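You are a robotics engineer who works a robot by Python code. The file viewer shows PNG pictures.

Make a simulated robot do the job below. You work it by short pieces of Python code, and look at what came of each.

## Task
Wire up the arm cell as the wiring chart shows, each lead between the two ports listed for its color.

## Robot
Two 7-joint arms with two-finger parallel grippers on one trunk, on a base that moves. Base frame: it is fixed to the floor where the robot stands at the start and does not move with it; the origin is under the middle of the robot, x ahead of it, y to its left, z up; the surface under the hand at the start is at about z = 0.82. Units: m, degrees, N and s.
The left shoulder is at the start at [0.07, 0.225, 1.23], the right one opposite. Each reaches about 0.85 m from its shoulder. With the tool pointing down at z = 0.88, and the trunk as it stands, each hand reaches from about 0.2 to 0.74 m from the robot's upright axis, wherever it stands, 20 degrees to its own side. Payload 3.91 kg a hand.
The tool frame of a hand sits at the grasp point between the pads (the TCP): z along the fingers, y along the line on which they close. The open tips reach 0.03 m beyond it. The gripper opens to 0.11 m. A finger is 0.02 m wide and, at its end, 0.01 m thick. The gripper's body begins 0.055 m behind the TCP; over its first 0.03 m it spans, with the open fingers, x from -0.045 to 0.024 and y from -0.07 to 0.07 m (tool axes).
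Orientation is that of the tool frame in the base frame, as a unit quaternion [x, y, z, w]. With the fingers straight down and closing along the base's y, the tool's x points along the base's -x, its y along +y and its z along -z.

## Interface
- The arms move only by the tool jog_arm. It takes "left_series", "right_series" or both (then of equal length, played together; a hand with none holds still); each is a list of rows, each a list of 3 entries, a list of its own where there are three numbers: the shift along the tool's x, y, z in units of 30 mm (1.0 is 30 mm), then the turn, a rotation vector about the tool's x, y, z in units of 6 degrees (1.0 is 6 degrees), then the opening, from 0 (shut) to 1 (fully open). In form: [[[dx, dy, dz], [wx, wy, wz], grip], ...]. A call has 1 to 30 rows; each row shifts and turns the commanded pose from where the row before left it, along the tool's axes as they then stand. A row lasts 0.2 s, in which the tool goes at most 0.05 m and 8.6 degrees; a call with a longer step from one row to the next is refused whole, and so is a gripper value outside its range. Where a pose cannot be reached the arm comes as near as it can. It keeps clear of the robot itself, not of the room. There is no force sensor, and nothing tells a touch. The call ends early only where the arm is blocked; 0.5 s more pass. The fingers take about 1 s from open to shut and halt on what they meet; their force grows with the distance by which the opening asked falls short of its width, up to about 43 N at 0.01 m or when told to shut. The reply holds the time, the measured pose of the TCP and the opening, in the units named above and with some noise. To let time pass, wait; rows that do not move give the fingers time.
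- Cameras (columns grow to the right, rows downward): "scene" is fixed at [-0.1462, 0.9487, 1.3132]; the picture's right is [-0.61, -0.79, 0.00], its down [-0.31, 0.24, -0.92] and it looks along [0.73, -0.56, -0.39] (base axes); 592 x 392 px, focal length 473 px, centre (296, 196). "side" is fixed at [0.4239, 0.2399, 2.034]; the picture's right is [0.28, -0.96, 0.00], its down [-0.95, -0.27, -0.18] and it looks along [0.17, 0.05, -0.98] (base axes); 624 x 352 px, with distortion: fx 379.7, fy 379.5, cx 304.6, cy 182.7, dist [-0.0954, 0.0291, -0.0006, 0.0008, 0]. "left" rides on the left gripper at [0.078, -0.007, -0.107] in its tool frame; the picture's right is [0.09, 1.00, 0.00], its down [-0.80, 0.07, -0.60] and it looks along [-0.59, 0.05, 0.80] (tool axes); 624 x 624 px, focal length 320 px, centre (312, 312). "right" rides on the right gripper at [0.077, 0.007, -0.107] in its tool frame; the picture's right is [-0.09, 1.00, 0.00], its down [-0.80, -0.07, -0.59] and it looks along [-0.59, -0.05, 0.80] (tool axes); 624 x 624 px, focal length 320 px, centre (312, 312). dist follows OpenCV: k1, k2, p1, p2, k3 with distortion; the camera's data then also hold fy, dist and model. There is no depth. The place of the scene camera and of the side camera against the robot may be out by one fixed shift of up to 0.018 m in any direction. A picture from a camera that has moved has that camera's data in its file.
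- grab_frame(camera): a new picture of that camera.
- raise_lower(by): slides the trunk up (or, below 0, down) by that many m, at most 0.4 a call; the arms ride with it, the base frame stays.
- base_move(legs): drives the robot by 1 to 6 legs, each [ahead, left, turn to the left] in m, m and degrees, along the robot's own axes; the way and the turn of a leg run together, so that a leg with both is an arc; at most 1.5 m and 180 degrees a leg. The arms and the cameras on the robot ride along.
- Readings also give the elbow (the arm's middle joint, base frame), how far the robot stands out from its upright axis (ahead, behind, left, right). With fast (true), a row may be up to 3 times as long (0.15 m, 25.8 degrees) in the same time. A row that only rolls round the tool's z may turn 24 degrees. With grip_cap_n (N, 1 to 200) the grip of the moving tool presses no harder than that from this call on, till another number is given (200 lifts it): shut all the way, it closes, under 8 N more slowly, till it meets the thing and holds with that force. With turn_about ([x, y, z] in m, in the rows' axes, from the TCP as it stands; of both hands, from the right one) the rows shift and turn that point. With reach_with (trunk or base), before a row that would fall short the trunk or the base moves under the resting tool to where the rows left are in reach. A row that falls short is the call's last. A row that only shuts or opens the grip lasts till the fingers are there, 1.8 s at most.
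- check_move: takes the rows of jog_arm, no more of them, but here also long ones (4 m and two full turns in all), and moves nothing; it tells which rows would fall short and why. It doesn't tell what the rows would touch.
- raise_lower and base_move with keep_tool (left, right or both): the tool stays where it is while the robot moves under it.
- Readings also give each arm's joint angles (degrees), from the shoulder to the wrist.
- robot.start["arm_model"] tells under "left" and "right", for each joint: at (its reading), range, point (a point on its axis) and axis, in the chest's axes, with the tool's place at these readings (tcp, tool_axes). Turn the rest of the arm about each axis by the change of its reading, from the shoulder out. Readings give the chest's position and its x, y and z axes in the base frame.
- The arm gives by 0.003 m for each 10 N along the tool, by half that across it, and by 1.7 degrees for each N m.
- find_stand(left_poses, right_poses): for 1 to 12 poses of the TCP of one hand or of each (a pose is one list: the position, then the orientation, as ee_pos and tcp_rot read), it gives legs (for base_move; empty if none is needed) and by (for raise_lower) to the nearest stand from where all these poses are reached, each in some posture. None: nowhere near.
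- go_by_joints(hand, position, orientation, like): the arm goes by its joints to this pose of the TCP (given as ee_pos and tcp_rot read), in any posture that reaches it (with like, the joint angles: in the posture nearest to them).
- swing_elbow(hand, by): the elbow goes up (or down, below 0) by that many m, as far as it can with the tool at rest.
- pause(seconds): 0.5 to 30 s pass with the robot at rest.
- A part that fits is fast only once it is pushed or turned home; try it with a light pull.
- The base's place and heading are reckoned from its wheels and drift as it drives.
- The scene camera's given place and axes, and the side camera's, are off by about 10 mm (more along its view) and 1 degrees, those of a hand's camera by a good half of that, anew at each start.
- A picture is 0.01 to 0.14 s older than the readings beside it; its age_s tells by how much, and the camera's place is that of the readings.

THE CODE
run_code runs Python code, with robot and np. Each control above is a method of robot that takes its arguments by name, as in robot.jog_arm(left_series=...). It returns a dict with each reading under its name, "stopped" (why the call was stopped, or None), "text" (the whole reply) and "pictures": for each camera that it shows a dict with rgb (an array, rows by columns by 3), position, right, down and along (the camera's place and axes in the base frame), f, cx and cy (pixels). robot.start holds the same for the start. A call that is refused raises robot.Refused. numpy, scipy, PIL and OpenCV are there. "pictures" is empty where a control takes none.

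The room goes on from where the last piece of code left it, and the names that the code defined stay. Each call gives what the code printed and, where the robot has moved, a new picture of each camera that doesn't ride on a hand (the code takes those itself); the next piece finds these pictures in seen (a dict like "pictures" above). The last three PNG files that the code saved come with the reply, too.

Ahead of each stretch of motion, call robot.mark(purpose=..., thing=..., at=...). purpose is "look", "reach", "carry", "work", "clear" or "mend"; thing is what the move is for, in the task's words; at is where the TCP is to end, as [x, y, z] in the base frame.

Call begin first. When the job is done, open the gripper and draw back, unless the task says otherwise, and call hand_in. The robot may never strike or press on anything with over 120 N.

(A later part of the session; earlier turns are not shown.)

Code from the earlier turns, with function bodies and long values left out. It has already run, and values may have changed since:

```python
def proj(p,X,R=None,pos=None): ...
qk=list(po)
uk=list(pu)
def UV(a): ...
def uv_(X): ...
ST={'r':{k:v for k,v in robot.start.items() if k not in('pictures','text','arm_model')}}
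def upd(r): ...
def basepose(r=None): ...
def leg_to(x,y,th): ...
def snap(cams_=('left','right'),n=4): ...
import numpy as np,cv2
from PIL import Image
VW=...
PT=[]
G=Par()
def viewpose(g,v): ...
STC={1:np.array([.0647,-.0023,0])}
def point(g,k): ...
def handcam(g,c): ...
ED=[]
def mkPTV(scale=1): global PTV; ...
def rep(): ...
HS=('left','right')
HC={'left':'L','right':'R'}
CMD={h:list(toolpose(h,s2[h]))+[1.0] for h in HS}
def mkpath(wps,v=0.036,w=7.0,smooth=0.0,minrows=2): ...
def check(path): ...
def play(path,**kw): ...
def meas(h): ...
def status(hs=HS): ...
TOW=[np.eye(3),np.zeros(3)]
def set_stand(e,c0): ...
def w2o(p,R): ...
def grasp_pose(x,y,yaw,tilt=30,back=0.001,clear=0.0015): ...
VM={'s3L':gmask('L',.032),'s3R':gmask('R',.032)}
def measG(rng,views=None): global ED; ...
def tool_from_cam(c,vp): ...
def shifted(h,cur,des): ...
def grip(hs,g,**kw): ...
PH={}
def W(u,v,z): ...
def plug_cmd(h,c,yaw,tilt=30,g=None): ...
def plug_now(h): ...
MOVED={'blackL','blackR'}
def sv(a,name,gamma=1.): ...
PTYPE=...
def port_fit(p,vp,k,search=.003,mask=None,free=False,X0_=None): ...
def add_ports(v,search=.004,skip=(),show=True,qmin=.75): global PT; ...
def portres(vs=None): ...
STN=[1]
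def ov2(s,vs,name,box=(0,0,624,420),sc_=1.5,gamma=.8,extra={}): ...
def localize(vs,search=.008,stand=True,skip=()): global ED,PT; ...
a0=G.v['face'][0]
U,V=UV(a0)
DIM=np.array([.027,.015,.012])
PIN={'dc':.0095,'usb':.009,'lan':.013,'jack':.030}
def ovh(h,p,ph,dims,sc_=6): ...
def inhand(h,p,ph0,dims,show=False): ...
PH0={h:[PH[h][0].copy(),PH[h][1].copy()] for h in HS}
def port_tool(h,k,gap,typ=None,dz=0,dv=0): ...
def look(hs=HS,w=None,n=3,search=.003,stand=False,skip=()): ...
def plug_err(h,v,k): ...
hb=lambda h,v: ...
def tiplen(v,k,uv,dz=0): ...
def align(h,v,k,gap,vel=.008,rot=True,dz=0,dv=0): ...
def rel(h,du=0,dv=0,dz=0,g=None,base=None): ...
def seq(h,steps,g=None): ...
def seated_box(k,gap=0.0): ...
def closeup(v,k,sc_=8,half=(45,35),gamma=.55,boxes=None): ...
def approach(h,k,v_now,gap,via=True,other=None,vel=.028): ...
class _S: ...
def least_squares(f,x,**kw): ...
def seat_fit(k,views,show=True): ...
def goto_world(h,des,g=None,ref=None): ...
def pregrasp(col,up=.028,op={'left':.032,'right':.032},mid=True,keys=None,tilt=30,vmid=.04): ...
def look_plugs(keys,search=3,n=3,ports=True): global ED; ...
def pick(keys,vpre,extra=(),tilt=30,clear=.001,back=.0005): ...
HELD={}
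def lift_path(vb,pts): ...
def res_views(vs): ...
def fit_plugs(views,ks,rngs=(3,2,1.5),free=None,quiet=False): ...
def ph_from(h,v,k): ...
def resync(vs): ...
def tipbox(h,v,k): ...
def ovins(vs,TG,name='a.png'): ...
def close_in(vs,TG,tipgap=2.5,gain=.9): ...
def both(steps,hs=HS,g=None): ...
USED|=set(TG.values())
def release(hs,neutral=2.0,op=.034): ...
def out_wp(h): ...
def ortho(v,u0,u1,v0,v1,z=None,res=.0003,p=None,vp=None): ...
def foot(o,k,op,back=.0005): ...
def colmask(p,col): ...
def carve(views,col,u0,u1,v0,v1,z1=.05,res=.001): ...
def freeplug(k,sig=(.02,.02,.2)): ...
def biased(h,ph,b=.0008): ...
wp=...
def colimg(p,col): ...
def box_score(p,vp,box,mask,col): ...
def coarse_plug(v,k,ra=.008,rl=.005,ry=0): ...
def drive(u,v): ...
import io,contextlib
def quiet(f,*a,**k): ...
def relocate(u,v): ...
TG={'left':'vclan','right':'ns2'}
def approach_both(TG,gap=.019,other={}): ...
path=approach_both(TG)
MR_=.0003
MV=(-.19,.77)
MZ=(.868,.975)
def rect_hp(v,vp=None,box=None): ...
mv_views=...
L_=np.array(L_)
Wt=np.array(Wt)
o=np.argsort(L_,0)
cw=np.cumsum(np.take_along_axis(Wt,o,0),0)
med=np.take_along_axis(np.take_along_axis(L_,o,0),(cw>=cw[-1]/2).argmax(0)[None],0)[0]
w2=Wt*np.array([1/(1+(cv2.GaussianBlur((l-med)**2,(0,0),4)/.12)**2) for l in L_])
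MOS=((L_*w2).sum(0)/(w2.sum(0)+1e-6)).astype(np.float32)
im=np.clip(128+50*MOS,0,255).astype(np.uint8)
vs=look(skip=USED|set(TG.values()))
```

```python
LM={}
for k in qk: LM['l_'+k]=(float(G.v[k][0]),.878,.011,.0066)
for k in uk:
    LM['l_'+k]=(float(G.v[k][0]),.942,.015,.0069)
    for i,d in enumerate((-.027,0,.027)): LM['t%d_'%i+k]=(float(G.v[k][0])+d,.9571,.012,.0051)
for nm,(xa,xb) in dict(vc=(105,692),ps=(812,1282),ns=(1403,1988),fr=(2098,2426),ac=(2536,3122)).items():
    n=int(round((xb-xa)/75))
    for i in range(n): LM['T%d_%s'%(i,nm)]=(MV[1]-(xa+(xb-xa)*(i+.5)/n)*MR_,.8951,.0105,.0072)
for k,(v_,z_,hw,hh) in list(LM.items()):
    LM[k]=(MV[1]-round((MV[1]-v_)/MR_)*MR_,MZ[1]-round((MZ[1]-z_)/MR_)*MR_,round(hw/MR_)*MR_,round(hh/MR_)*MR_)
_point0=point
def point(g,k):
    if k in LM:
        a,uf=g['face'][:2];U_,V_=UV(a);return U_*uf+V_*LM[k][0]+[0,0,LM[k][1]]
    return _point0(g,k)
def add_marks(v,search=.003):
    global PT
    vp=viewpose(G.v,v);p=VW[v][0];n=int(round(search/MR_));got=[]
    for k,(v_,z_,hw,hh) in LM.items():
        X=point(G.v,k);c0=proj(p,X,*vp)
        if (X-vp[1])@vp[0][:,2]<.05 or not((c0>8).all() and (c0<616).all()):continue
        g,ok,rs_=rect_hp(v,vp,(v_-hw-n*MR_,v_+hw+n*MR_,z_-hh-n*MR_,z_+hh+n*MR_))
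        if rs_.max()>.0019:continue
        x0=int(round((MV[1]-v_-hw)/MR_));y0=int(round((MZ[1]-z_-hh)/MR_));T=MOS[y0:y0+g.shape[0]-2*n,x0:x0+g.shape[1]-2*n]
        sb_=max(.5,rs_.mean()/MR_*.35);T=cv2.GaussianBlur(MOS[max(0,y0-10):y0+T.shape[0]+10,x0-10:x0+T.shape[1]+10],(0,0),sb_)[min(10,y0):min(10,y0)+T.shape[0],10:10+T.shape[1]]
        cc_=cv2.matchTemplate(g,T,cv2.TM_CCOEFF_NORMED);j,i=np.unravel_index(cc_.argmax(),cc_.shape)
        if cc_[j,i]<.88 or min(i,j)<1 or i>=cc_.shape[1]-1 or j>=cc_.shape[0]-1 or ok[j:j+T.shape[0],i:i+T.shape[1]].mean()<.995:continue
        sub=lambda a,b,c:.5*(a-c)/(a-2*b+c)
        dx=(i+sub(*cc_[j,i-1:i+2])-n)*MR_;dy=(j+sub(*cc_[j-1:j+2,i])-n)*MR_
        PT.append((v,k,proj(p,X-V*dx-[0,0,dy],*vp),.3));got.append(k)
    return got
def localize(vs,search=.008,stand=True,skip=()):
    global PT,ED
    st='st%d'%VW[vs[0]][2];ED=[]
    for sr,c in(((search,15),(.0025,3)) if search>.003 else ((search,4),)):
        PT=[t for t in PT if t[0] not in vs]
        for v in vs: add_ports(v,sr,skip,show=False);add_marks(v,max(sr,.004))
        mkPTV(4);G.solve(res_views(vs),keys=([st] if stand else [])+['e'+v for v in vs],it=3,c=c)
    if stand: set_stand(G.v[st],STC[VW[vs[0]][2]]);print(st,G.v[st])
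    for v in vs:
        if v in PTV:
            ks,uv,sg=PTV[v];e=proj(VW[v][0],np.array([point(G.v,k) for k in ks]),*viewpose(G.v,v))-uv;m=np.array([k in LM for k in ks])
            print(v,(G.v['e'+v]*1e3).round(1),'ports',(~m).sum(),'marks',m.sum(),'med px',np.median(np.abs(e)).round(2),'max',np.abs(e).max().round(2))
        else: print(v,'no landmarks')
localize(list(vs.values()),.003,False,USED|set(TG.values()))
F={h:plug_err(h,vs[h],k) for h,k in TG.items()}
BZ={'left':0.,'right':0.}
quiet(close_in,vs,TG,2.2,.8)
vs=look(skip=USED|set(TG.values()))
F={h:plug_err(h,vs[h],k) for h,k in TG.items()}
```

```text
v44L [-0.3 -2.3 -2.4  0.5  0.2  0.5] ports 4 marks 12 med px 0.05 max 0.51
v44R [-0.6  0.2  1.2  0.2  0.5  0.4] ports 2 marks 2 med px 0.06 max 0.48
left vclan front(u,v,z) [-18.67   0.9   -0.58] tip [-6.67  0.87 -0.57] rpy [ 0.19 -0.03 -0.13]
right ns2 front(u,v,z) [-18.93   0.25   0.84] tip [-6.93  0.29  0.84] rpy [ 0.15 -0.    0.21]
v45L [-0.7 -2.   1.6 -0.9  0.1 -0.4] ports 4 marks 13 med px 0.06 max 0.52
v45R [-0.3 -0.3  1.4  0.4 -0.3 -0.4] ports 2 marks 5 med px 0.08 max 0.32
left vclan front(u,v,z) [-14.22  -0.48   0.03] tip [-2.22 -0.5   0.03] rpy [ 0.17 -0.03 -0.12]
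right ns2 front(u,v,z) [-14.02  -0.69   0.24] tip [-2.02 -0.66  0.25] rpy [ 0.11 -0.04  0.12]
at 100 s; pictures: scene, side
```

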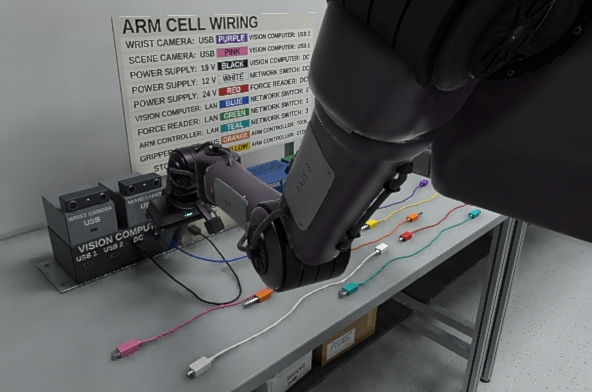

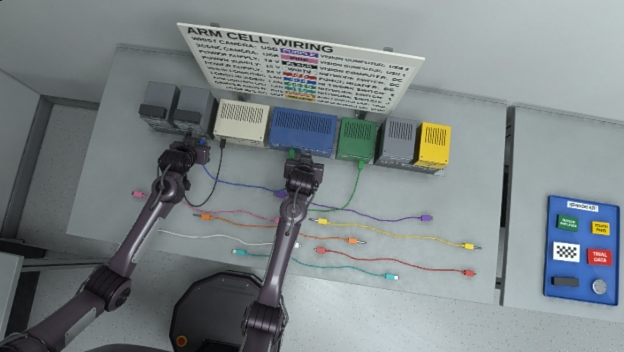

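```python
def lookT(TG):
    vs=quiet(look,tuple(TG),skip=USED|set(TG.values()))
    for v in vs.values(): assert v in PTV and len(PTV[v][0])>=3,'few landmarks'
    return vs,{h:plug_err(h,vs[h],k) for h,k in TG.items()}
def enter(TG,F,depth=4.5,gain=.7):
    global CU
    path={};CU={}
    for h,k in TG.items():
        f=F[h];g=-f[0]-PIN[PTYPE[k]]*1e3;dv=-f[1]*gain;dz=(BZ[h]-f[2])*gain
        path.update(seq(h,[(g*.35,dv,dz),(g*.9,dv,dz),(g+depth*.45,dv,dz),(g+depth,dv,dz)]));CU[h]=f[0]+g+depth
    play(path);vs,F=lookT(TG)
    return vs,F,all(F[h][0]+PIN[PTYPE[k]]*1e3>1.3 for h,k in TG.items())
def goto_u(TG,u,step=3.2):
    n=max(2,int(np.ceil(max(abs(u-CU[h]) for h in TG)/step)));path={}
    for h in TG: path.update(seq(h,[((u-CU[h])*(i+1)/n,0,0) for i in range(n)]));CU[h]=u
    play(path)
def press(TG,u=8.,confirm=False):
    goto_u(TG,u);vs,F=lookT(TG)
    if confirm or any(F[h][0]<-1.9 for h in TG):
        for i in range(2):
            goto_u(TG,CU[list(TG)[0]]+2);vs,F1=lookT(TG);adv=max(F1[h][0]-F[h][0] for h in TG);F=F1
            if adv<.4:break
        assert adv<.4,'still advancing'
    assert all(F[h][0]>-2.6 for h in TG),'not home'
    path={};
    for h in TG:
        t=F[h][0]-2.3;path.update(seq(h,[((t-CU[h])*s,0,0) for s in(.4,.8,1)]));CU[h]=t
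    play(path);vs,F2=lookT(TG)
    assert all(F[h][0]-F2[h][0]<.5 for h in TG),'came out'
    print('home and holding');USED.update(TG.values());return vs,F2
robot.mark(purpose='work',thing='blue lead',at=w2o(*port_tool('left','vclan',0))[0].tolist())
vs,F,ok=enter(TG,F);print(ok)
if ok: vs,F=press(TG)
```

```text
left vclan front(u,v,z) [-9.51  0.04 -0.62] tip [ 2.49  0.02 -0.66] rpy [ 0.18  0.22 -0.12]
right ns2 front(u,v,z) [-9.43 -0.21 -0.33] tip [ 2.57 -0.14 -0.34] rpy [0.21 0.05 0.33]
True
left vclan front(u,v,z) [ 0.22 -0.18 -0.46] tip [12.22 -0.2  -0.63] rpy [ 0.22  0.81 -0.09]
right ns2 front(u,v,z) [ 0.34 -0.18 -0.24] tip [12.34 -0.13 -0.37] rpy [0.24 0.63 0.28]
left vclan front(u,v,z) [ 0.1  -0.13 -0.5 ] tip [12.1  -0.14 -0.53] rpy [ 0.17  0.13 -0.05]
right ns2 front(u,v,z) [ 0.31 -0.18 -0.31] tip [12.31 -0.12 -0.28] rpy [ 0.18 -0.16  0.26]
home and holding
at 103 s; pictures: scene, side
```

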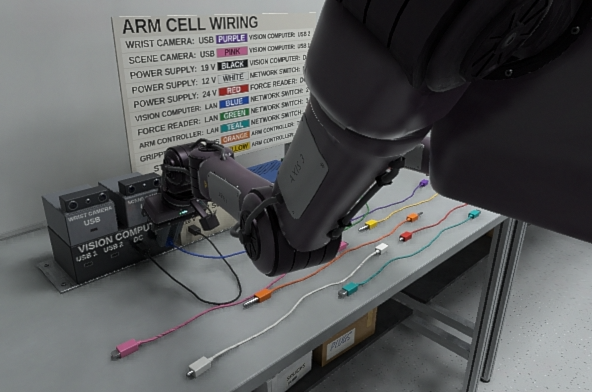

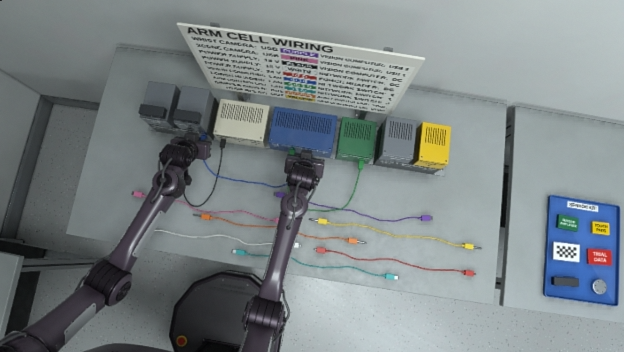

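```python
def biased(h,ph,b=.0005):
    r_=ph[0]-handcam(G.v,HC[h])[1];return [ph[0]+b*r_/np.linalg.norm(r_),ph[1]]
a=foot(ortho('v42L',.48,.57,.24,.34,res=.0002),'pinkR',.024);Image.fromarray(a).save('b.png')
robot.mark(purpose='clear',thing='blue lead',at=W(.68,.58,.92).tolist())
release(HS)
wp=pregrasp('pink',up=.025,op={'left':.03,'right':.024})
for h in HS: wp[h]=[out_wp(h)]+wp[h]
path=mkpath(wp,smooth=.9);ck=check(path);print(len(path['left']),ck);assert ck.startswith('every')
robot.mark(purpose='reach',thing='pink lead',at=(wp['left'][-1][0]-[0,0,.025]).tolist())
play(path);status()
vp_=look_plugs(HS);fit_plugs(['v43L','v43R']+list(vp_.values()),['pinkL','pinkR'])
ov2(None,list(vp_.values()),'a.png',box=(60,60,560,400),sc_=1.5)
a=foot(ortho(vp_['right'],.48,.57,.24,.34,res=.0002),'pinkR',.024);Image.fromarray(a).save('b.png')
```

```text
16 every row is in reach
left err(u,v,z)mm [-1.07  0.43 -0.53] rot [-0.12 -0.12 -0.04] read-cam [ 0.3 -1.5  1.1] w 0.0306 [31.1, 22.3, -61.0, 74.7, 68.0, -108.5, 65.7]
right err(u,v,z)mm [-0.96 -0.38  1.33] rot [-0.03  0.1   0.26] read-cam [ 0.8  0.3 -0.5] w 0.0246 [33.4, 18.9, -66.5, 75.2, 62.2, -113.2, 78.6]
chest [-0.0097, 0.4926, 1.3292] base [-0.0178, 0.4924, 7.2] t 108.6
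pinkL [0.5384 0.7594] 86.8
pinkR [0.5289 0.2889] -91.6
v43L [-1.28  0.26  0.23  0.68 -0.11  0.71] [0.03]
v43R [ 1.25 -1.16 -2.02 -0.56  0.9  -0.24] [-0.04]
v49L [-0.59  0.25 -0.32 -0.45  0.18 -0.01] [0.22]
v49R [ 0.77  0.85 -0.15  0.4   0.1  -0.72] [0.07]
at 109 s; pictures: scene, side, a.png, b.png
```

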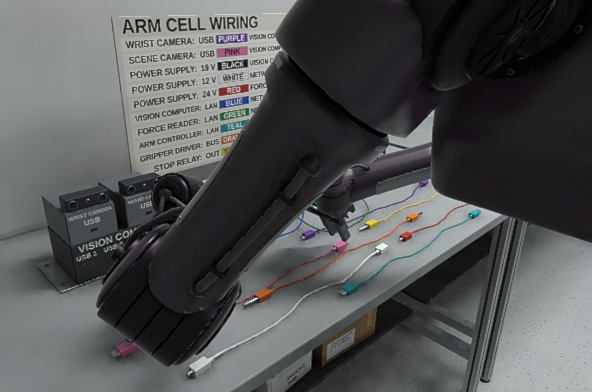

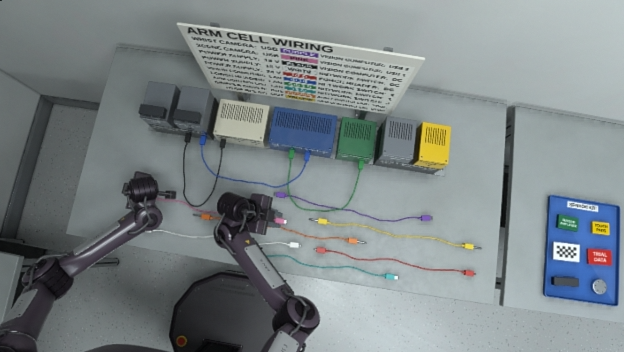

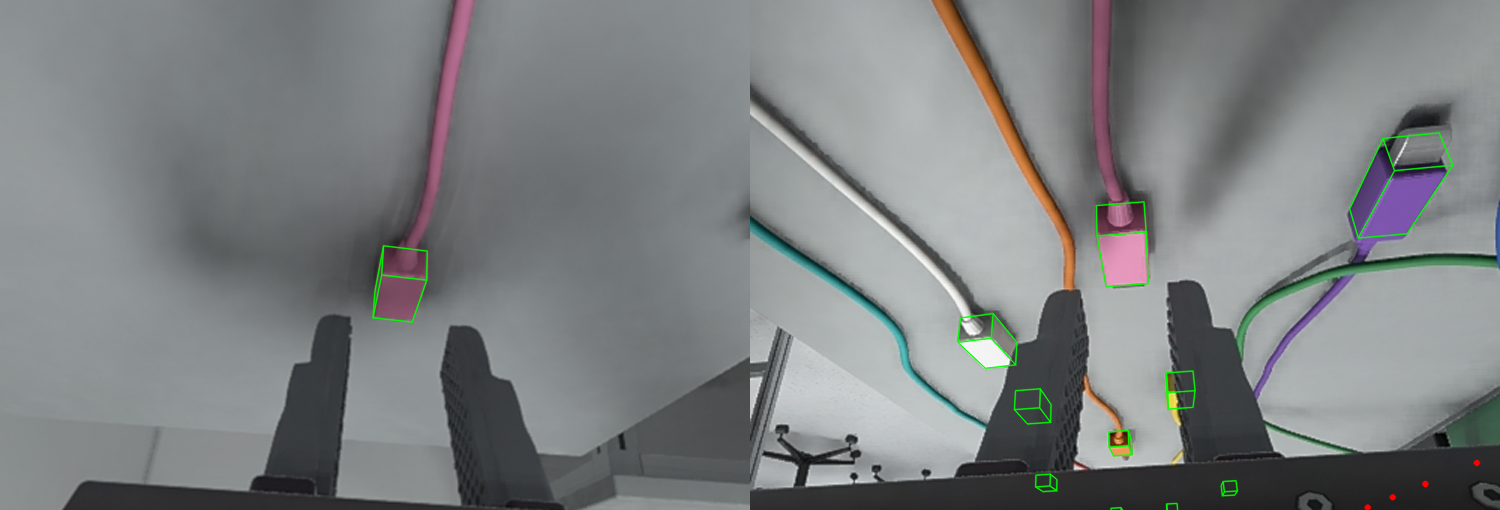

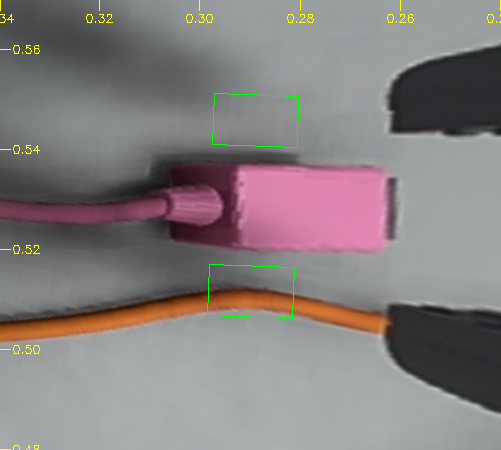

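```python
def pick(keys,vpre,extra=(),side={},tilt=30,clear=.0012,back=.0005):
    wp={};want={}
    for h,k in keys.items():
        cur=tool_from_cam(HC[h],viewpose(G.v,vpre[h]));gp,gR=grasp_pose(*G.v[k],tilt=tilt,clear=clear,back=back);s_=side.get(h,0)
        wp[h]=[shifted(h,cur,(gp+U*s_*.35+[0,0,.008],gR)),shifted(h,cur,(gp+U*s_,gR))]
    play(mkpath(wp,v=.012,smooth=.2))
    vg=look_plugs(tuple(keys))
    for h,k in keys.items():
        if side.get(h):
            coarse_plug(vg[h],k,.003,.004,3);freeplug(k,(.001,.001,.1));quiet(fit_plugs,[vg[h]],[k],rngs=(2,1.5))
        else: quiet(fit_plugs,[v for v in extra if v[-1]==HC[h]]+[vpre[h],vg[h]],[k],rngs=(3,1.5))
        PH0[h]=biased(h,ph_from(h,vg[h],k));print(h,'before closing',(PH0[h][0]*1e3).round(2))
        assert abs(PH0[h][0][1])<.007 and PH0[h][0][2]<.0345
    grip(tuple(keys),0.0);MOVED.update(keys.values());s=snap(tuple(keys),3);ims=[]
    for h,k in keys.items():
        HELD[h]=k;PH[h]=inhand(h,s[h],PH0[h],DIM,True);ims.append(ovh(h,s[h],PH[h],DIM,5));print(h,'width',ST['r'][h+'_width']);assert .0135<ST['r'][h+'_width']<.016
    return vg,np.concatenate(ims,1)
vg,im=pick({'left':'pinkL','right':'pinkR'},vp_,['v43L','v43R'],side={'right':.0062});Image.fromarray(im).save('a.png')
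wp=lift_path(.524,[(.53,.222,.90,64),(.53,.195,.965,32),(.56,.13,1.02,0)])
path=mkpath(wp,v=.03,smooth=.7);ck=check(path);print(len(path['left']),ck);assert ck.startswith('every')
robot.mark(purpose='carry',thing='pink lead',at=wp['left'][-1][0].tolist())
play(path);status()
vs=look(skip=USED)
ov2(None,list(vs.values()),'b.png',gamma=.8,sc_=1.3)
```

```text
left before closing [-1.5  -0.41 31.3 ]
right before closing [-0.79 -3.38 30.06]
left in hand [-1.86 -0.   31.07] shift [-0.43 -0.  ] [-0.   -0.11 -0.02] n 50 med 0.48
left width 0.0146
right in hand [-1.13 -0.   29.88] shift [-0.38 -0.  ] [ 0.01 -0.56 -0.14] n 94 med 0.95
right width 0.0144
17 every row is in reach
left err(u,v,z)mm [-0.07 -0.42 -0.1 ] rot [ 0.09  0.06 -0.18] read-cam [-0.5  0.3 -0.2] w 0.0146 [4.3, 8.8, -17.1, 120.9, 8.5, -93.7, 10.1]
right err(u,v,z)mm [ 0.04 -1.1   0.19] rot [0.18 0.15 0.14] read-cam [-0.4  0.4  0.4] w 0.0144 [9.4, 11.0, -26.4, 118.5, 1.8, -95.2, 27.1]
chest [-0.0121, 0.4931, 1.3308] base [-0.0178, 0.4924, 7.2] t 116.2
v51L [-0.8 -1.6 -1.1 -0.   0.4  0.3] ports 5 marks 17 med px 0.06 max 0.27
v51R [-0.4 -1.8  0.1  0.9 -0.3 -0.2] ports 8 marks 36 med px 0.05 max 0.26
at 116 s; pictures: scene, side, a.png, b.png
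```

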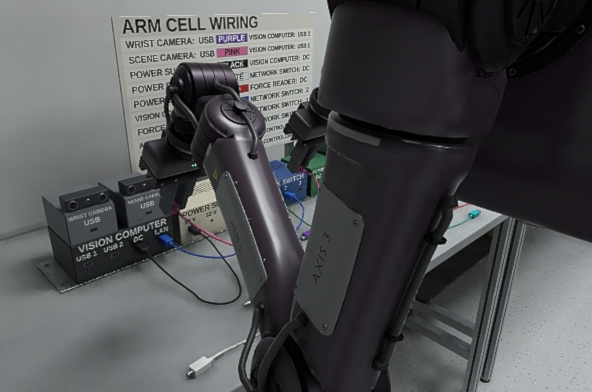

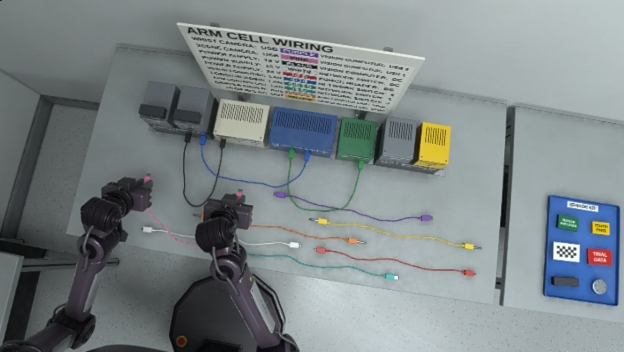

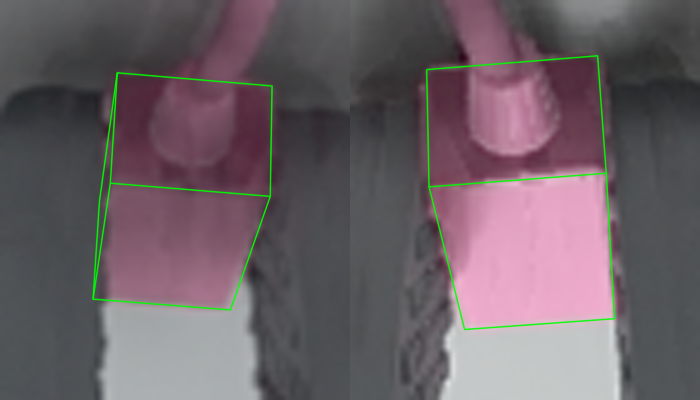

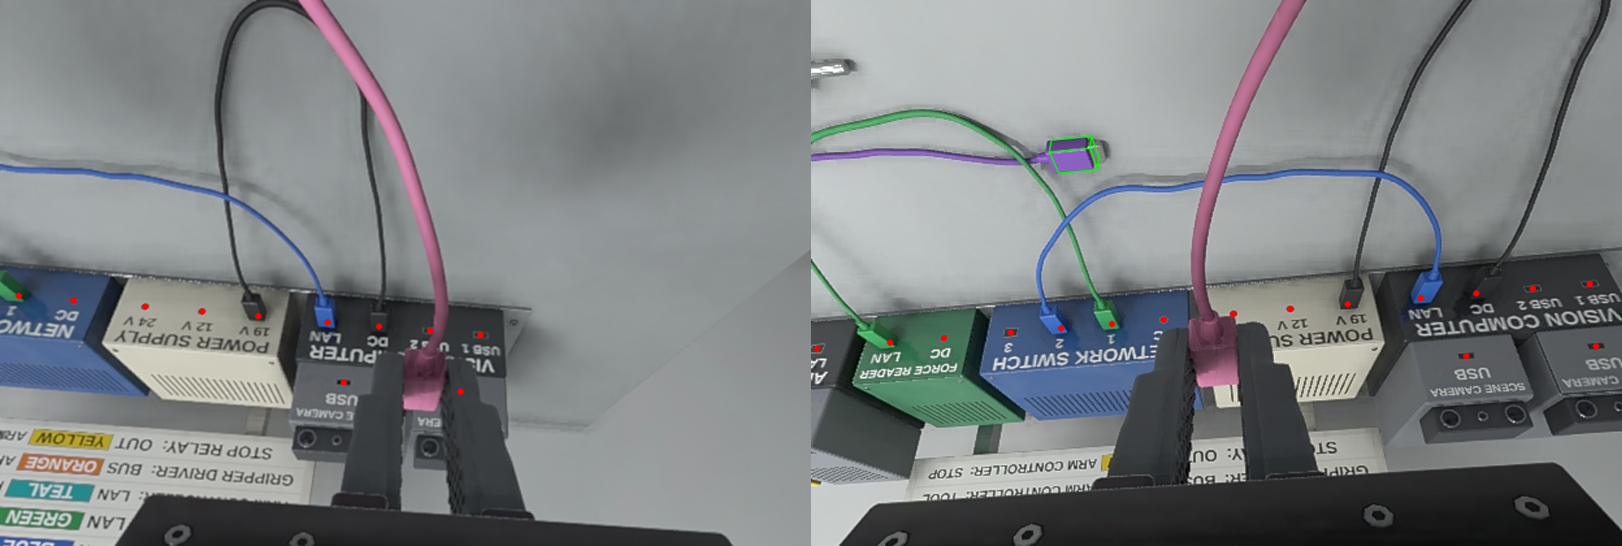

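```python
robot.mark(purpose='carry',thing='pink lead',at=w2o(*port_tool('left','usb1',0))[0].tolist())
vs=relocate(.06,.635)
for h in HS: PH[h]=inhand(h,VW[vs[h]][0],PH0[h],DIM,True)
PIN['usb']=.0095
TG={'left':'usb1'}
path=approach_both(TG,.017,{'right':[plug_cmd('right',W(.65,.525,1.0),a0),plug_cmd('right',W(.68,.535,.955),a0),plug_cmd('right',W(.685,.535,.95),a0)]})
play(path);status()
vs,F=lookT(TG)
quiet(close_in,vs,TG,2.2,.8)
vs,F=lookT(TG)
ovins(vs,TG)
```

```text
leg [ 0.023  0.14  -0.654] base now [0.0642 0.6318 0.    ] 0.05
st5 [-0.0011  0.0036 -0.0014]
v52L [-0.8  0.9 -0.1  0.   0.5  0.6] ports 5 marks 24 med px 0.07 max 0.25
v52R [ 0.8 -0.4 -0.6 -0.2 -0.4 -0.6] ports 8 marks 33 med px 0.04 max 0.18
left in hand [-2.03 -0.34 30.97] shift [-0.63 -0.34] [-0.   -0.23 -0.  ] n 54 med 0.44
right in hand [-1.02 -0.06 29.94] shift [-0.26 -0.06] [ 0.01 -0.44 -0.14] n 95 med 0.65
10 every row is in reach
left err(u,v,z)mm [-1.21  0.19 -0.34] rot [ 0.1   0.43 -0.07] read-cam [-0.8  0.8 -0.4] w 0.0146 [23.4, -0.8, -22.4, 69.4, 7.3, -63.5, 15.6]
right err(u,v,z)mm [-0.73 -0.76  0.08] rot [ 0.18 -0.13 -0.12] read-cam [-0.8 -1.1  1.1] w 0.0144 [19.3, 4.6, -23.9, 91.4, 0.9, -79.3, 23.4]
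chest [-0.0033, 0.6324, 1.3312] base [-0.0075, 0.6317, 6.6] t 121.2
left usb1 front(u,v,z) [-17.66  -0.08   0.87] tip [-8.16 -0.1   0.81] rpy [ 0.15  0.35 -0.07]
left usb1 front(u,v,z) [-11.86  -0.05  -0.6 ] tip [-2.36 -0.07 -0.65] rpy [ 0.11  0.25 -0.12]
at 122 s; pictures: scene, side, a.png
```

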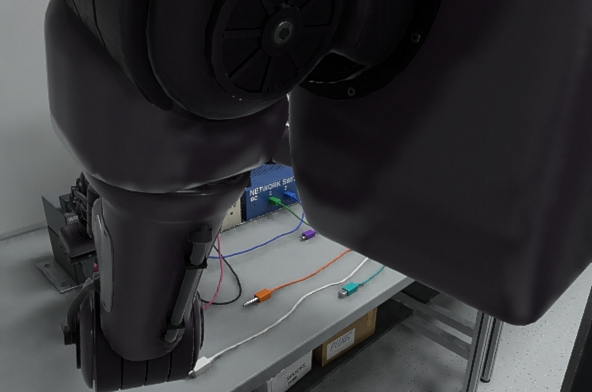

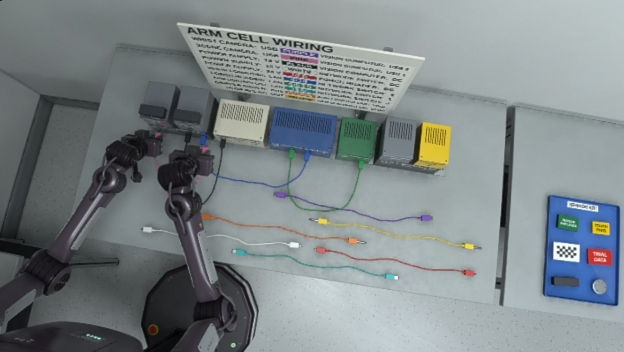

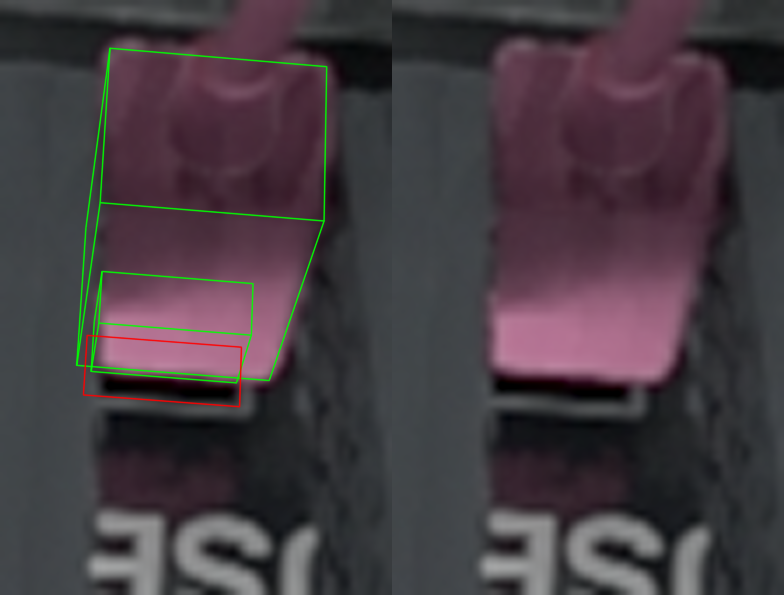

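```python
robot.mark(purpose='work',thing='pink lead',at=w2o(*port_tool('left','usb1',0))[0].tolist())
vs,F,ok=enter(TG,F);print(ok)
if ok: vs,F=press(TG,6.5,confirm=True)
inhand('left',VW[vs['left']][0],PH0['left'],DIM,True)
```

```text
left usb1 front(u,v,z) [-7.69 -0.32  0.31] tip [ 1.81 -0.34  0.24] rpy [ 0.12  0.41 -0.12]
True
left usb1 front(u,v,z) [-0.99 -0.25  0.4 ] tip [ 8.51 -0.27  0.22] rpy [ 0.23  1.08 -0.12]
left usb1 front(u,v,z) [-1.01 -0.22  0.46] tip [ 8.48 -0.23  0.21] rpy [ 0.31  1.49 -0.09]
left usb1 front(u,v,z) [-1.13 -0.21  0.39] tip [ 8.37 -0.22  0.34] rpy [ 0.14  0.26 -0.06]
home and holding
left in hand [-2.28 -0.27 30.81] shift [-0.92 -0.27] [-0.01 -0.37  0.06] n 49 med 0.53
at 126 s; pictures: scene, side
```

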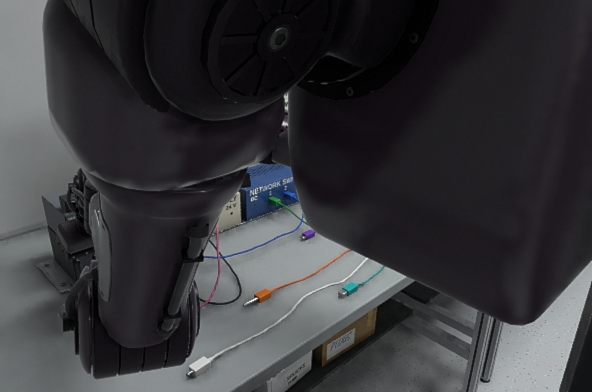

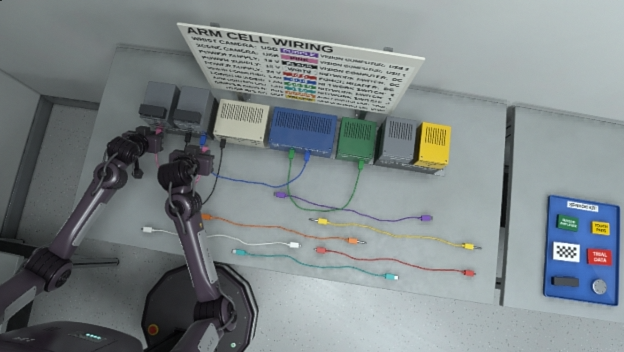

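```python
def swap(hout,hin,k,park,gap=.017,colour=''):
    robot.mark(purpose='clear',thing=colour+' lead',at=park[0].tolist())
    release([hout]);o=out_wp(hout)
    vi=quiet(look,[hin],skip=USED)[hin];cur=tool_from_cam(HC[hin],viewpose(G.v,vi));PH[hin]=inhand(hin,VW[vi][0],PH0[hin],DIM,True)
    a=shifted(hin,cur,port_tool(hin,k,gap+.012,dz=.010));b=shifted(hin,cur,port_tool(hin,k,gap))
    wp={hout:[o,park,park],hin:[None,a,b]}
    path=mkpath(wp,v=.028,smooth=.45);ck=check(path);print(len(path[hin]),ck);assert ck.startswith('every')
    robot.mark(purpose='carry',thing=colour+' lead',at=w2o(*port_tool(hin,k,0))[0].tolist())
    play(path)
swap('left','right','scene',plug_cmd('left',W(.64,.80,.975),a0),colour='pink')
TG={'right':'scene'}
vs,F=lookT(TG)
quiet(close_in,vs,TG,2.2,.8)
vs,F=lookT(TG)
ovins(vs,TG)
vl=look(['left'],skip=USED);seat_fit('usb1',[vl['left']]);ov2(None,[vl['left'],vs['right']],'b.png',sc_=1.3)
```

```text
right in hand [-0.96 -0.06 29.97] shift [-0.19 -0.06] [ 0.01 -0.6  -0.11] n 95 med 0.69
9 every row is in reach
right scene front(u,v,z) [-16.92   0.88   0.65] tip [-7.42  0.86  0.65] rpy [ 0.03 -0.   -0.17]
right scene front(u,v,z) [-11.16  -0.1   -0.51] tip [-1.66 -0.12 -0.53] rpy [-0.02  0.15 -0.14]
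v62L [-0.4 -1.3  0.5 -1.   0.2 -0.2] ports 2 marks 15 med px 0.08 max 0.27
usb1 ['v62L'] t [-0.39 -0.18  0.21] +- 0.35 r [ 2.2 -0.5  0.8] 61 0.83
at 130 s; pictures: scene, side, a.png, b.png
```

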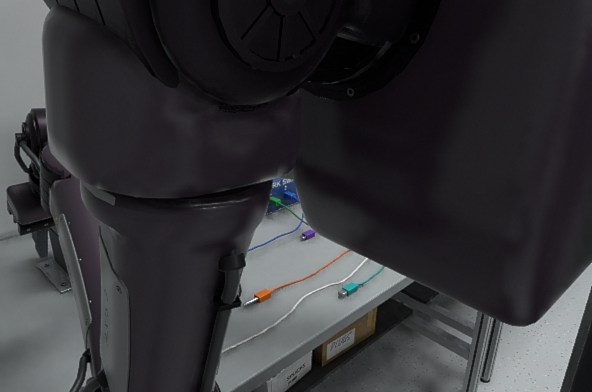

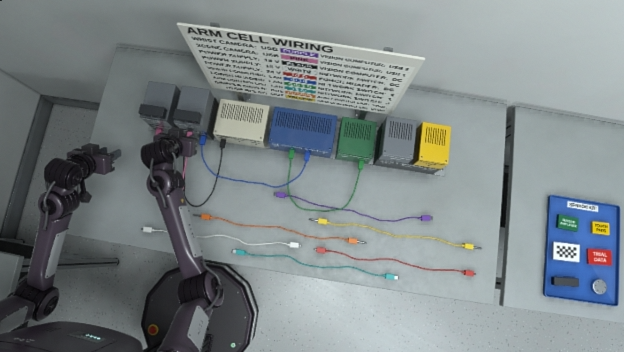

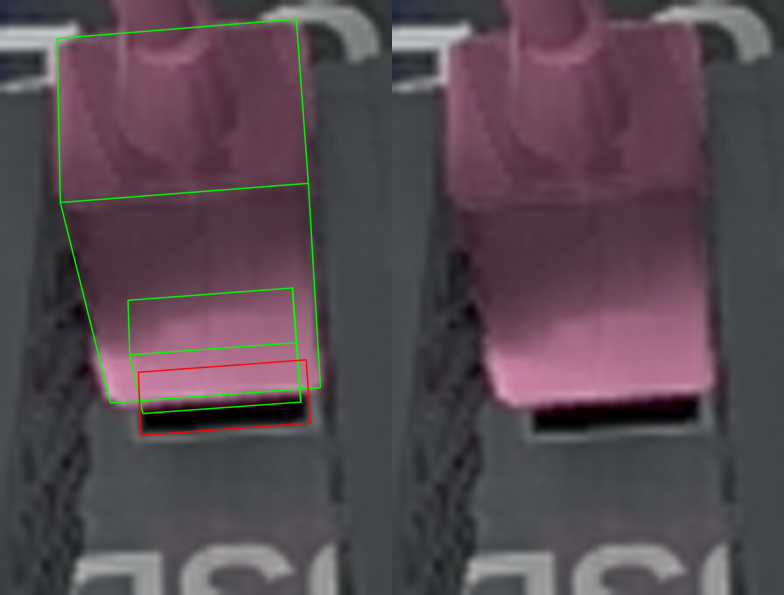

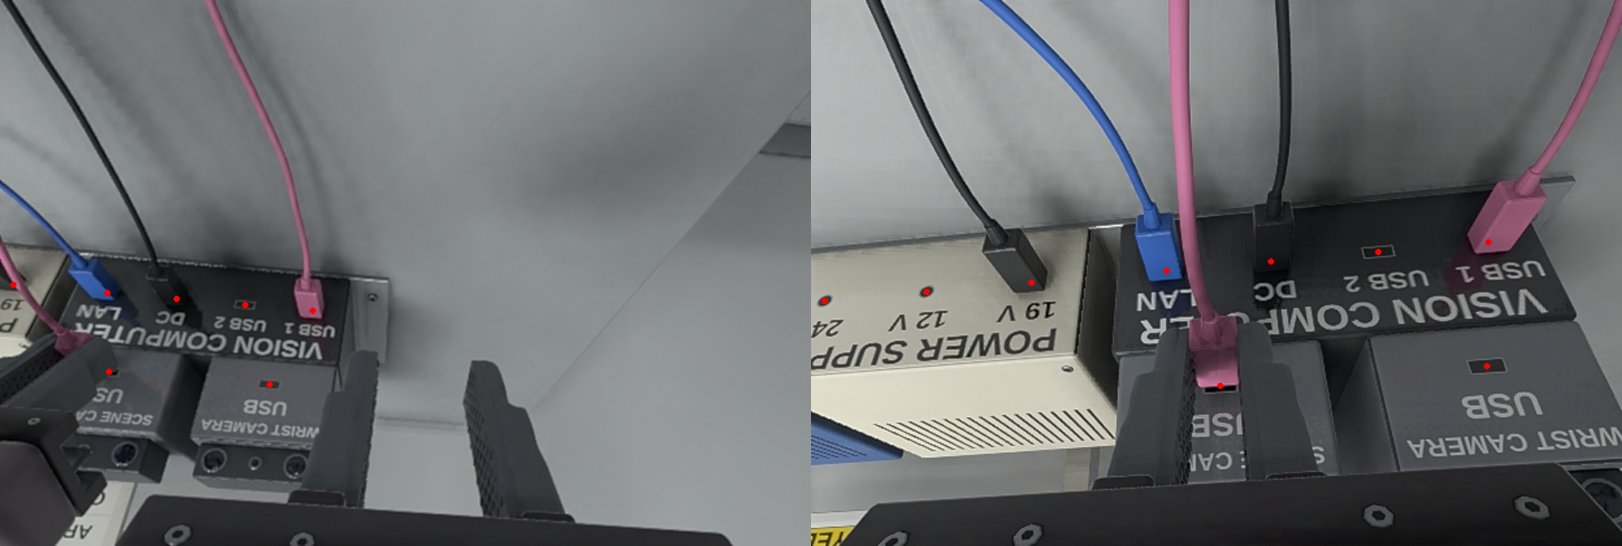

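```python
for k in('19','vclan','vcdc','usb1'): seat_fit(k,[vs['right']])
robot.mark(purpose='work',thing='pink lead',at=w2o(*port_tool('right','scene',0))[0].tolist())
vs,F,ok=enter(TG,F);print(ok)
if ok: vs,F=press(TG,7.5)
```

```text
19 ['v61R'] t [-0.07 -0.07 -0.19] +- 0.19 r [-0.3  0.1 -0.3] 125 0.21
vclan ['v61R'] t [-0.96 -0.03  0.26] +- 0.23 r [ 3.7 -0.6  0.2] 118 0.48
vcdc ['v61R'] t [-0.51  0.44 -0.02] +- 0.23 r [ 1.9 -0.1  0.9] 118 0.69
usb1 ['v61R'] t [-0.14 -0.26  0.06] +- 0.17 r [ 0.2 -0.8  0.2] 147 0.23
right scene front(u,v,z) [-7.42  0.13  0.06] tip [2.08 0.1  0.01] rpy [-0.03  0.31 -0.13]
True
right scene front(u,v,z) [-0.3  -0.06  0.11] tip [ 9.2  -0.08 -0.05] rpy [-0.12  0.99 -0.11]
right scene front(u,v,z) [-0.34 -0.07  0.06] tip [ 9.16 -0.09  0.04] rpy [ 0.03  0.1  -0.12]
home and holding
at 133 s; pictures: scene, side
```

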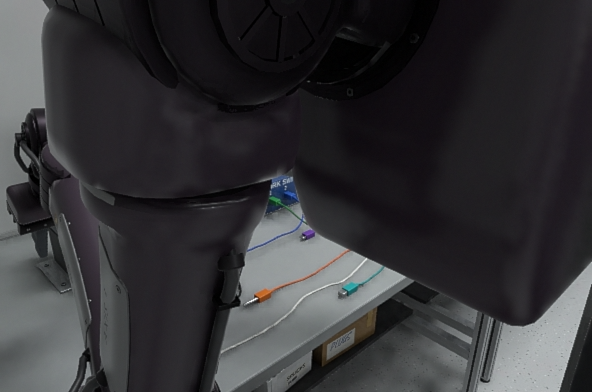

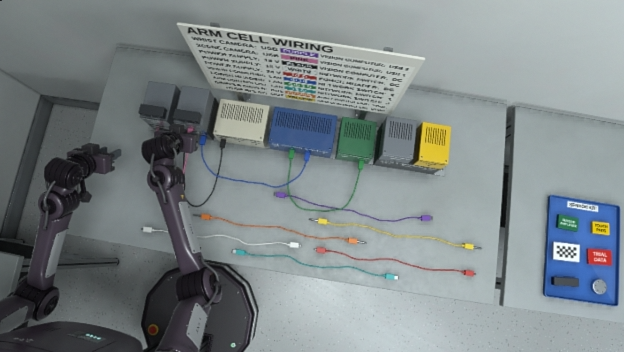

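```python
def base_uv():
    return uv_(TOW[0]@STC[STN[0]]+TOW[1])
def hover_wp(h,x=.555,half=.232,z=.935,tilt=18,yaw=80,op=.03):
    b=base_uv();sg=1 if h=='left' else -1;return plug_cmd(h,W(b[0]+x,b[1]+sg*half,z),a0+sg*np.radians(yaw),tilt,op/.11)
robot.mark(purpose='clear',thing='pink lead',at=W(.68,.6,.98).tolist())
release(['right'])
wp={'right':[out_wp('right'),plug_cmd('right',W(.65,.50,.96),a0-np.radians(35),26),hover_wp('right')],'left':[None,plug_cmd('left',W(.63,.835,.96),a0+np.radians(35),26),hover_wp('left')]}
path=mkpath(wp,smooth=.9);ck=check(path);print(len(path['left']),ck);assert ck.startswith('every')
play(path)
robot.mark(purpose='reach',thing='purple lead',at=W(.612,.29,.855).tolist())
drive(.05,.065)
def relocate_hover(keys):
    vs=look_plugs(HS,ports=False);vl=list(vs.values());st='st%d'%STN[0]
    for v in vl: G.add('b'+v,0.,.4)
    # coarse: each hand's own plug by colour
    obs=[]
    for h,k in keys.items():
        x0=G.v[k].copy();coarse_plug(vs[h],k,.012,.012);obs.append((x0[:2],G.v[k][:2].copy()));G.v[k]=x0
    d=np.mean([a-b for a,b in obs],0);print('coarse',[(a-b).round(4) for a,b in obs]);G.v[st][:2]+=d
    for rng in(4,3,2,1.5):
        if rng==2:
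            for v in vl: add_ports(v,.003,USED,show=False);add_marks(v,.004)
            mkPTV(4)
        measG(rng,vl);G.solve(res_views(vl),keys=[st]+['e'+v for v in vl]+['b'+v for v in vl],it=2,c=1.5)
    set_stand(G.v[st],STC[STN[0]]);resync(vs);print(st,G.v[st],base_uv());return vs
vh=relocate_hover({'left':'purpleL','right':'purpleR'})
ov2(None,list(vh.values()),'a.png',sc_=1.4)
a=foot(ortho(vh['left'],.57,.66,.23,.36,res=.0002),'purpleL',.026);Image.fromarray(a).save('b.png')
```

```text
15 every row is in reach
leg [-0.014 -0.567  0.   ] base now [0.0518 0.0723 0.    ] -0.2
coarse [array([-0.0012,  0.0039]), array([ 0.0005, -0.003 ])]
st6 [-0.0024  0.0041 -0.0022] [0.0515 0.0729 0.    ]
at 141 s; pictures: scene, side, a.png, b.png
```

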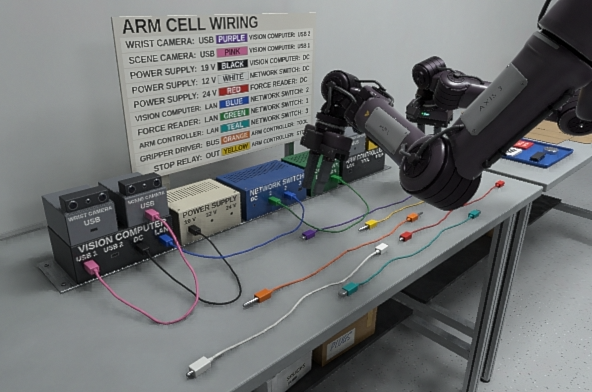

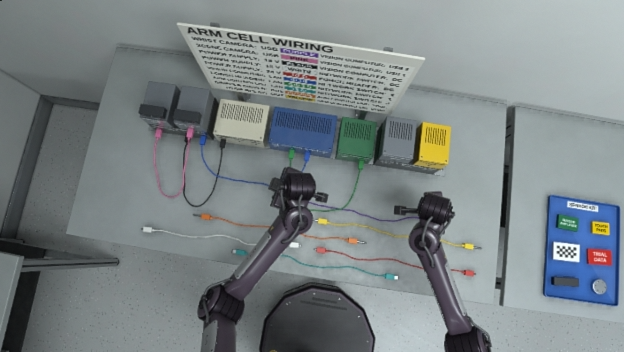

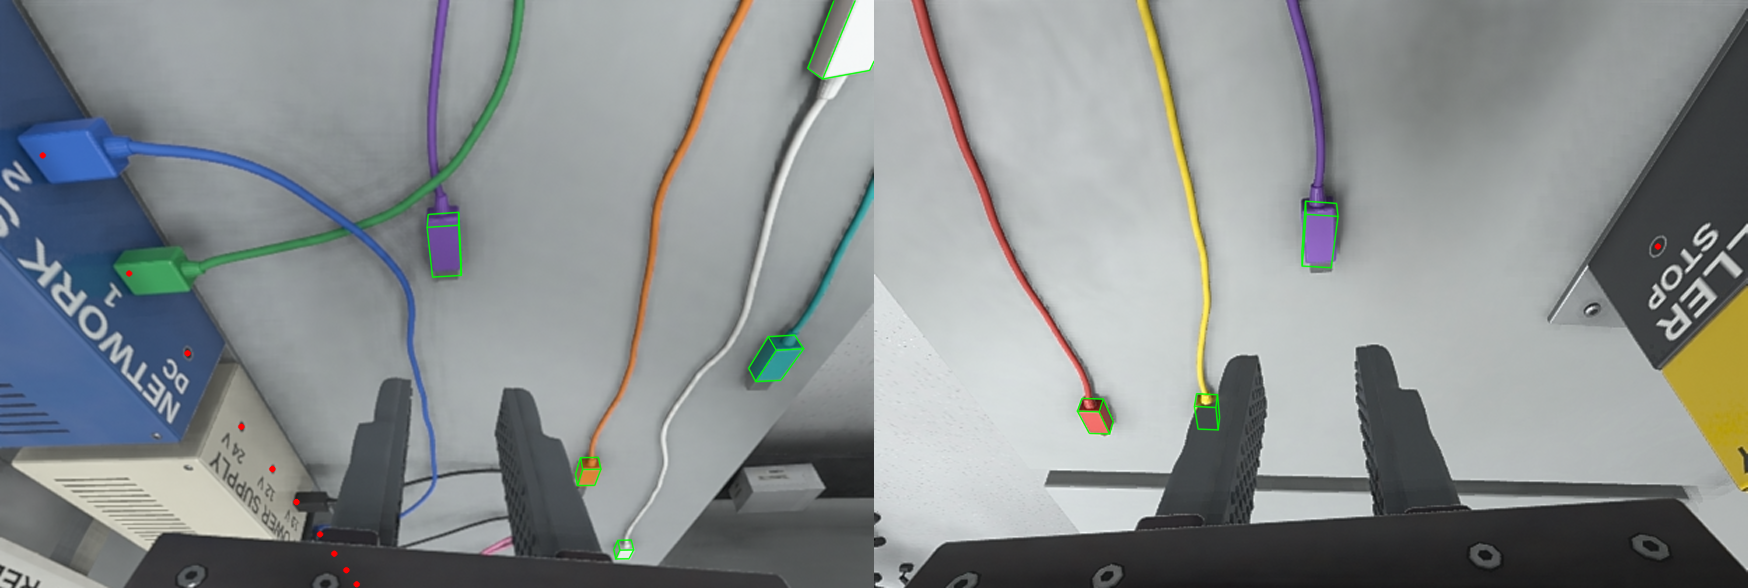

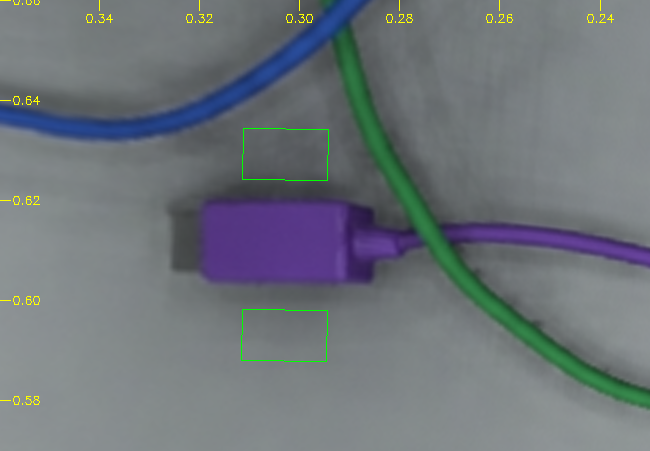

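```python
def refit(keys,vs,ry=6):
    for h,k in keys.items():
        coarse_plug(vs[h],k,.004,.003,ry);freeplug(k)
    quiet(fit_plugs,list(vs.values()),list(keys.values()),rngs=(2,1.5))
    for k in keys.values(): print(k,uv_([*G.v[k][:2],0])[:2],np.degrees(G.v[k][2]-a0).round(1))
def go_pregrasp(keys,vs,up=.024,op={'left':.028,'right':.028},col=''):
    wp={}
    for h,k in keys.items():
        cur=tool_from_cam(HC[h],viewpose(G.v,vs[h]));gp,gR=grasp_pose(*G.v[k]);wp[h]=[(*shifted(h,cur,(gp+[0,0,up],gR)),op[h]/.11)]
    path=mkpath(wp,v=.028);ck=check(path);print(ck);assert ck.startswith('every')
    robot.mark(purpose='reach',thing=col+' lead',at=(wp[list(keys)[0]][0][0]-[0,0,up]).tolist());play(path)
    vp_=look_plugs(tuple(keys));quiet(fit_plugs,[vs[h] for h in keys]+list(vp_.values()),list(keys.values()));return vp_
for v in('ns2','ns1'): seat_fit(v,[vh['left']])
keys={'left':'purpleL','right':'purpleR'};refit(keys,vh)
vp_=go_pregrasp(keys,vh,op={'left':.025,'right':.028},col='purple')
vg,im=pick(keys,vp_,list(vh.values()));Image.fromarray(im).save('a.png');status()
wp=lift_path(.067,[(.60,.226,.915,64),(.55,.205,.975,32),(.55,.135,1.03,0)])
path=mkpath(wp,v=.03,smooth=.7);ck=check(path);print(len(path['left']),ck)
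```

```text
ns2 ['v66L'] t [-0.46 -0.35  0.05] +- 0.18 r [-1.8 -0.1 -0.1] 162 0.25
ns1 ['v66L'] t [-0.48 -0.23  0.02] +- 0.17 r [-1.  -0.1  0.4] 120 0.26
purpleL [0.6108 0.3002] 90.5
purpleR [ 0.6104 -0.1683] -81.4
every row is in reach
left before closing [ 0.79  0.71 31.08]
right before closing [-0.53  0.82 29.65]
left in hand [ 0.66  0.33 31.  ] shift [-0.15  0.33] [-0.01 -0.15  0.04] n 58 med 0.48
left width 0.015
right in hand [-0.95 -0.01 29.42] shift [-0.48 -0.01] [ 0.02  0.36 -0.18] n 90 med 0.54
right width 0.0147
left err(u,v,z)mm [ 1.11 -1.6   0.16] rot [0.14 0.09 0.  ] read-cam [-1.   0.2  2.3] w 0.015 [33.2, 7.7, -45.3, 55.8, 38.5, -95.2, 85.0]
right err(u,v,z)mm [-1.49 -1.65 -0.24] rot [0.3  0.27 0.36] read-cam [1.3 1.2 0.5] w 0.0147 [29.6, 11.0, -44.8, 62.4, 38.3, -91.7, 76.4]
chest [0.0477, 0.0768, 1.3311] base [0.045, 0.0741, 6.5] t 146.0
16 every row is in reach
at 146 s; pictures: scene, side, a.png
```

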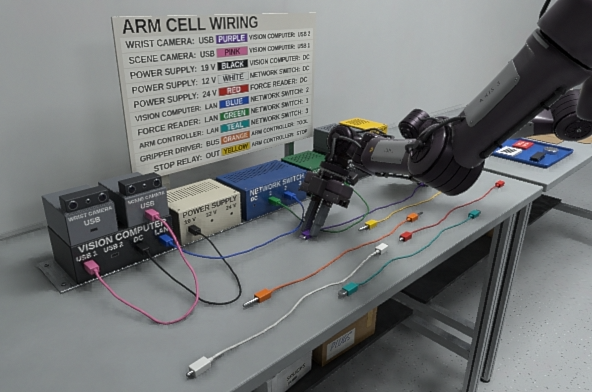

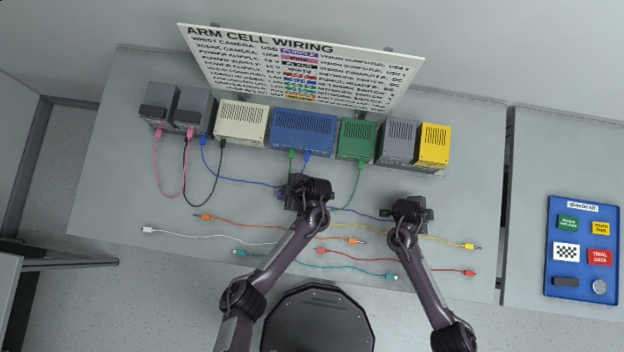

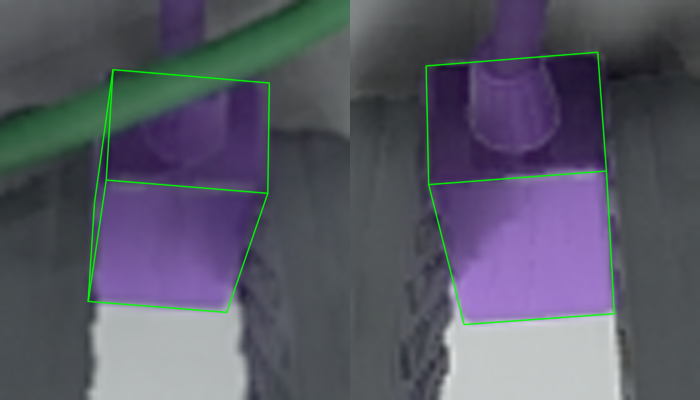

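```python
cl,yl=plug_now('left');cr,yr=plug_now('right')
wp={'left':[plug_cmd('left',W(cl[0]-.008,cl[1],.857),yl),plug_cmd('left',W(.57,.303,.915),a0+np.radians(64)),plug_cmd('left',W(.535,.29,.975),a0+np.radians(32)),plug_cmd('left',W(.55,.215,1.03),a0)],
    'right':[plug_cmd('right',W(cr[0]-.006,cr[1]+.004,.857),yr),plug_cmd('right',W(.58,-.15,.915),a0-np.radians(60)),plug_cmd('right',W(.54,-.12,.975),a0-np.radians(30)),plug_cmd('right',W(.55,-.06,1.03),a0)]}
path=mkpath(wp,v=.03,smooth=.7);ck=check(path);print(len(path['left']),ck);assert ck.startswith('every')
robot.mark(purpose='carry',thing='purple lead',at=wp['left'][-1][0].tolist())
play(path)
vs=look(skip=USED)
ov2(None,list(vs.values()),'b.png',gamma=.8,sc_=1.3)
```

```text
16 every row is in reach
v69L [ 0.4  2.1 -1.2  0.6 -0.8 -1.4] ports 9 marks 32 med px 0.06 max 0.24
v69R [ 0.5 -0.  -2.7 -1.3 -0.5 -0.8] ports 4 marks 17 med px 0.07 max 0.22
at 150 s; pictures: scene, side, b.png
```

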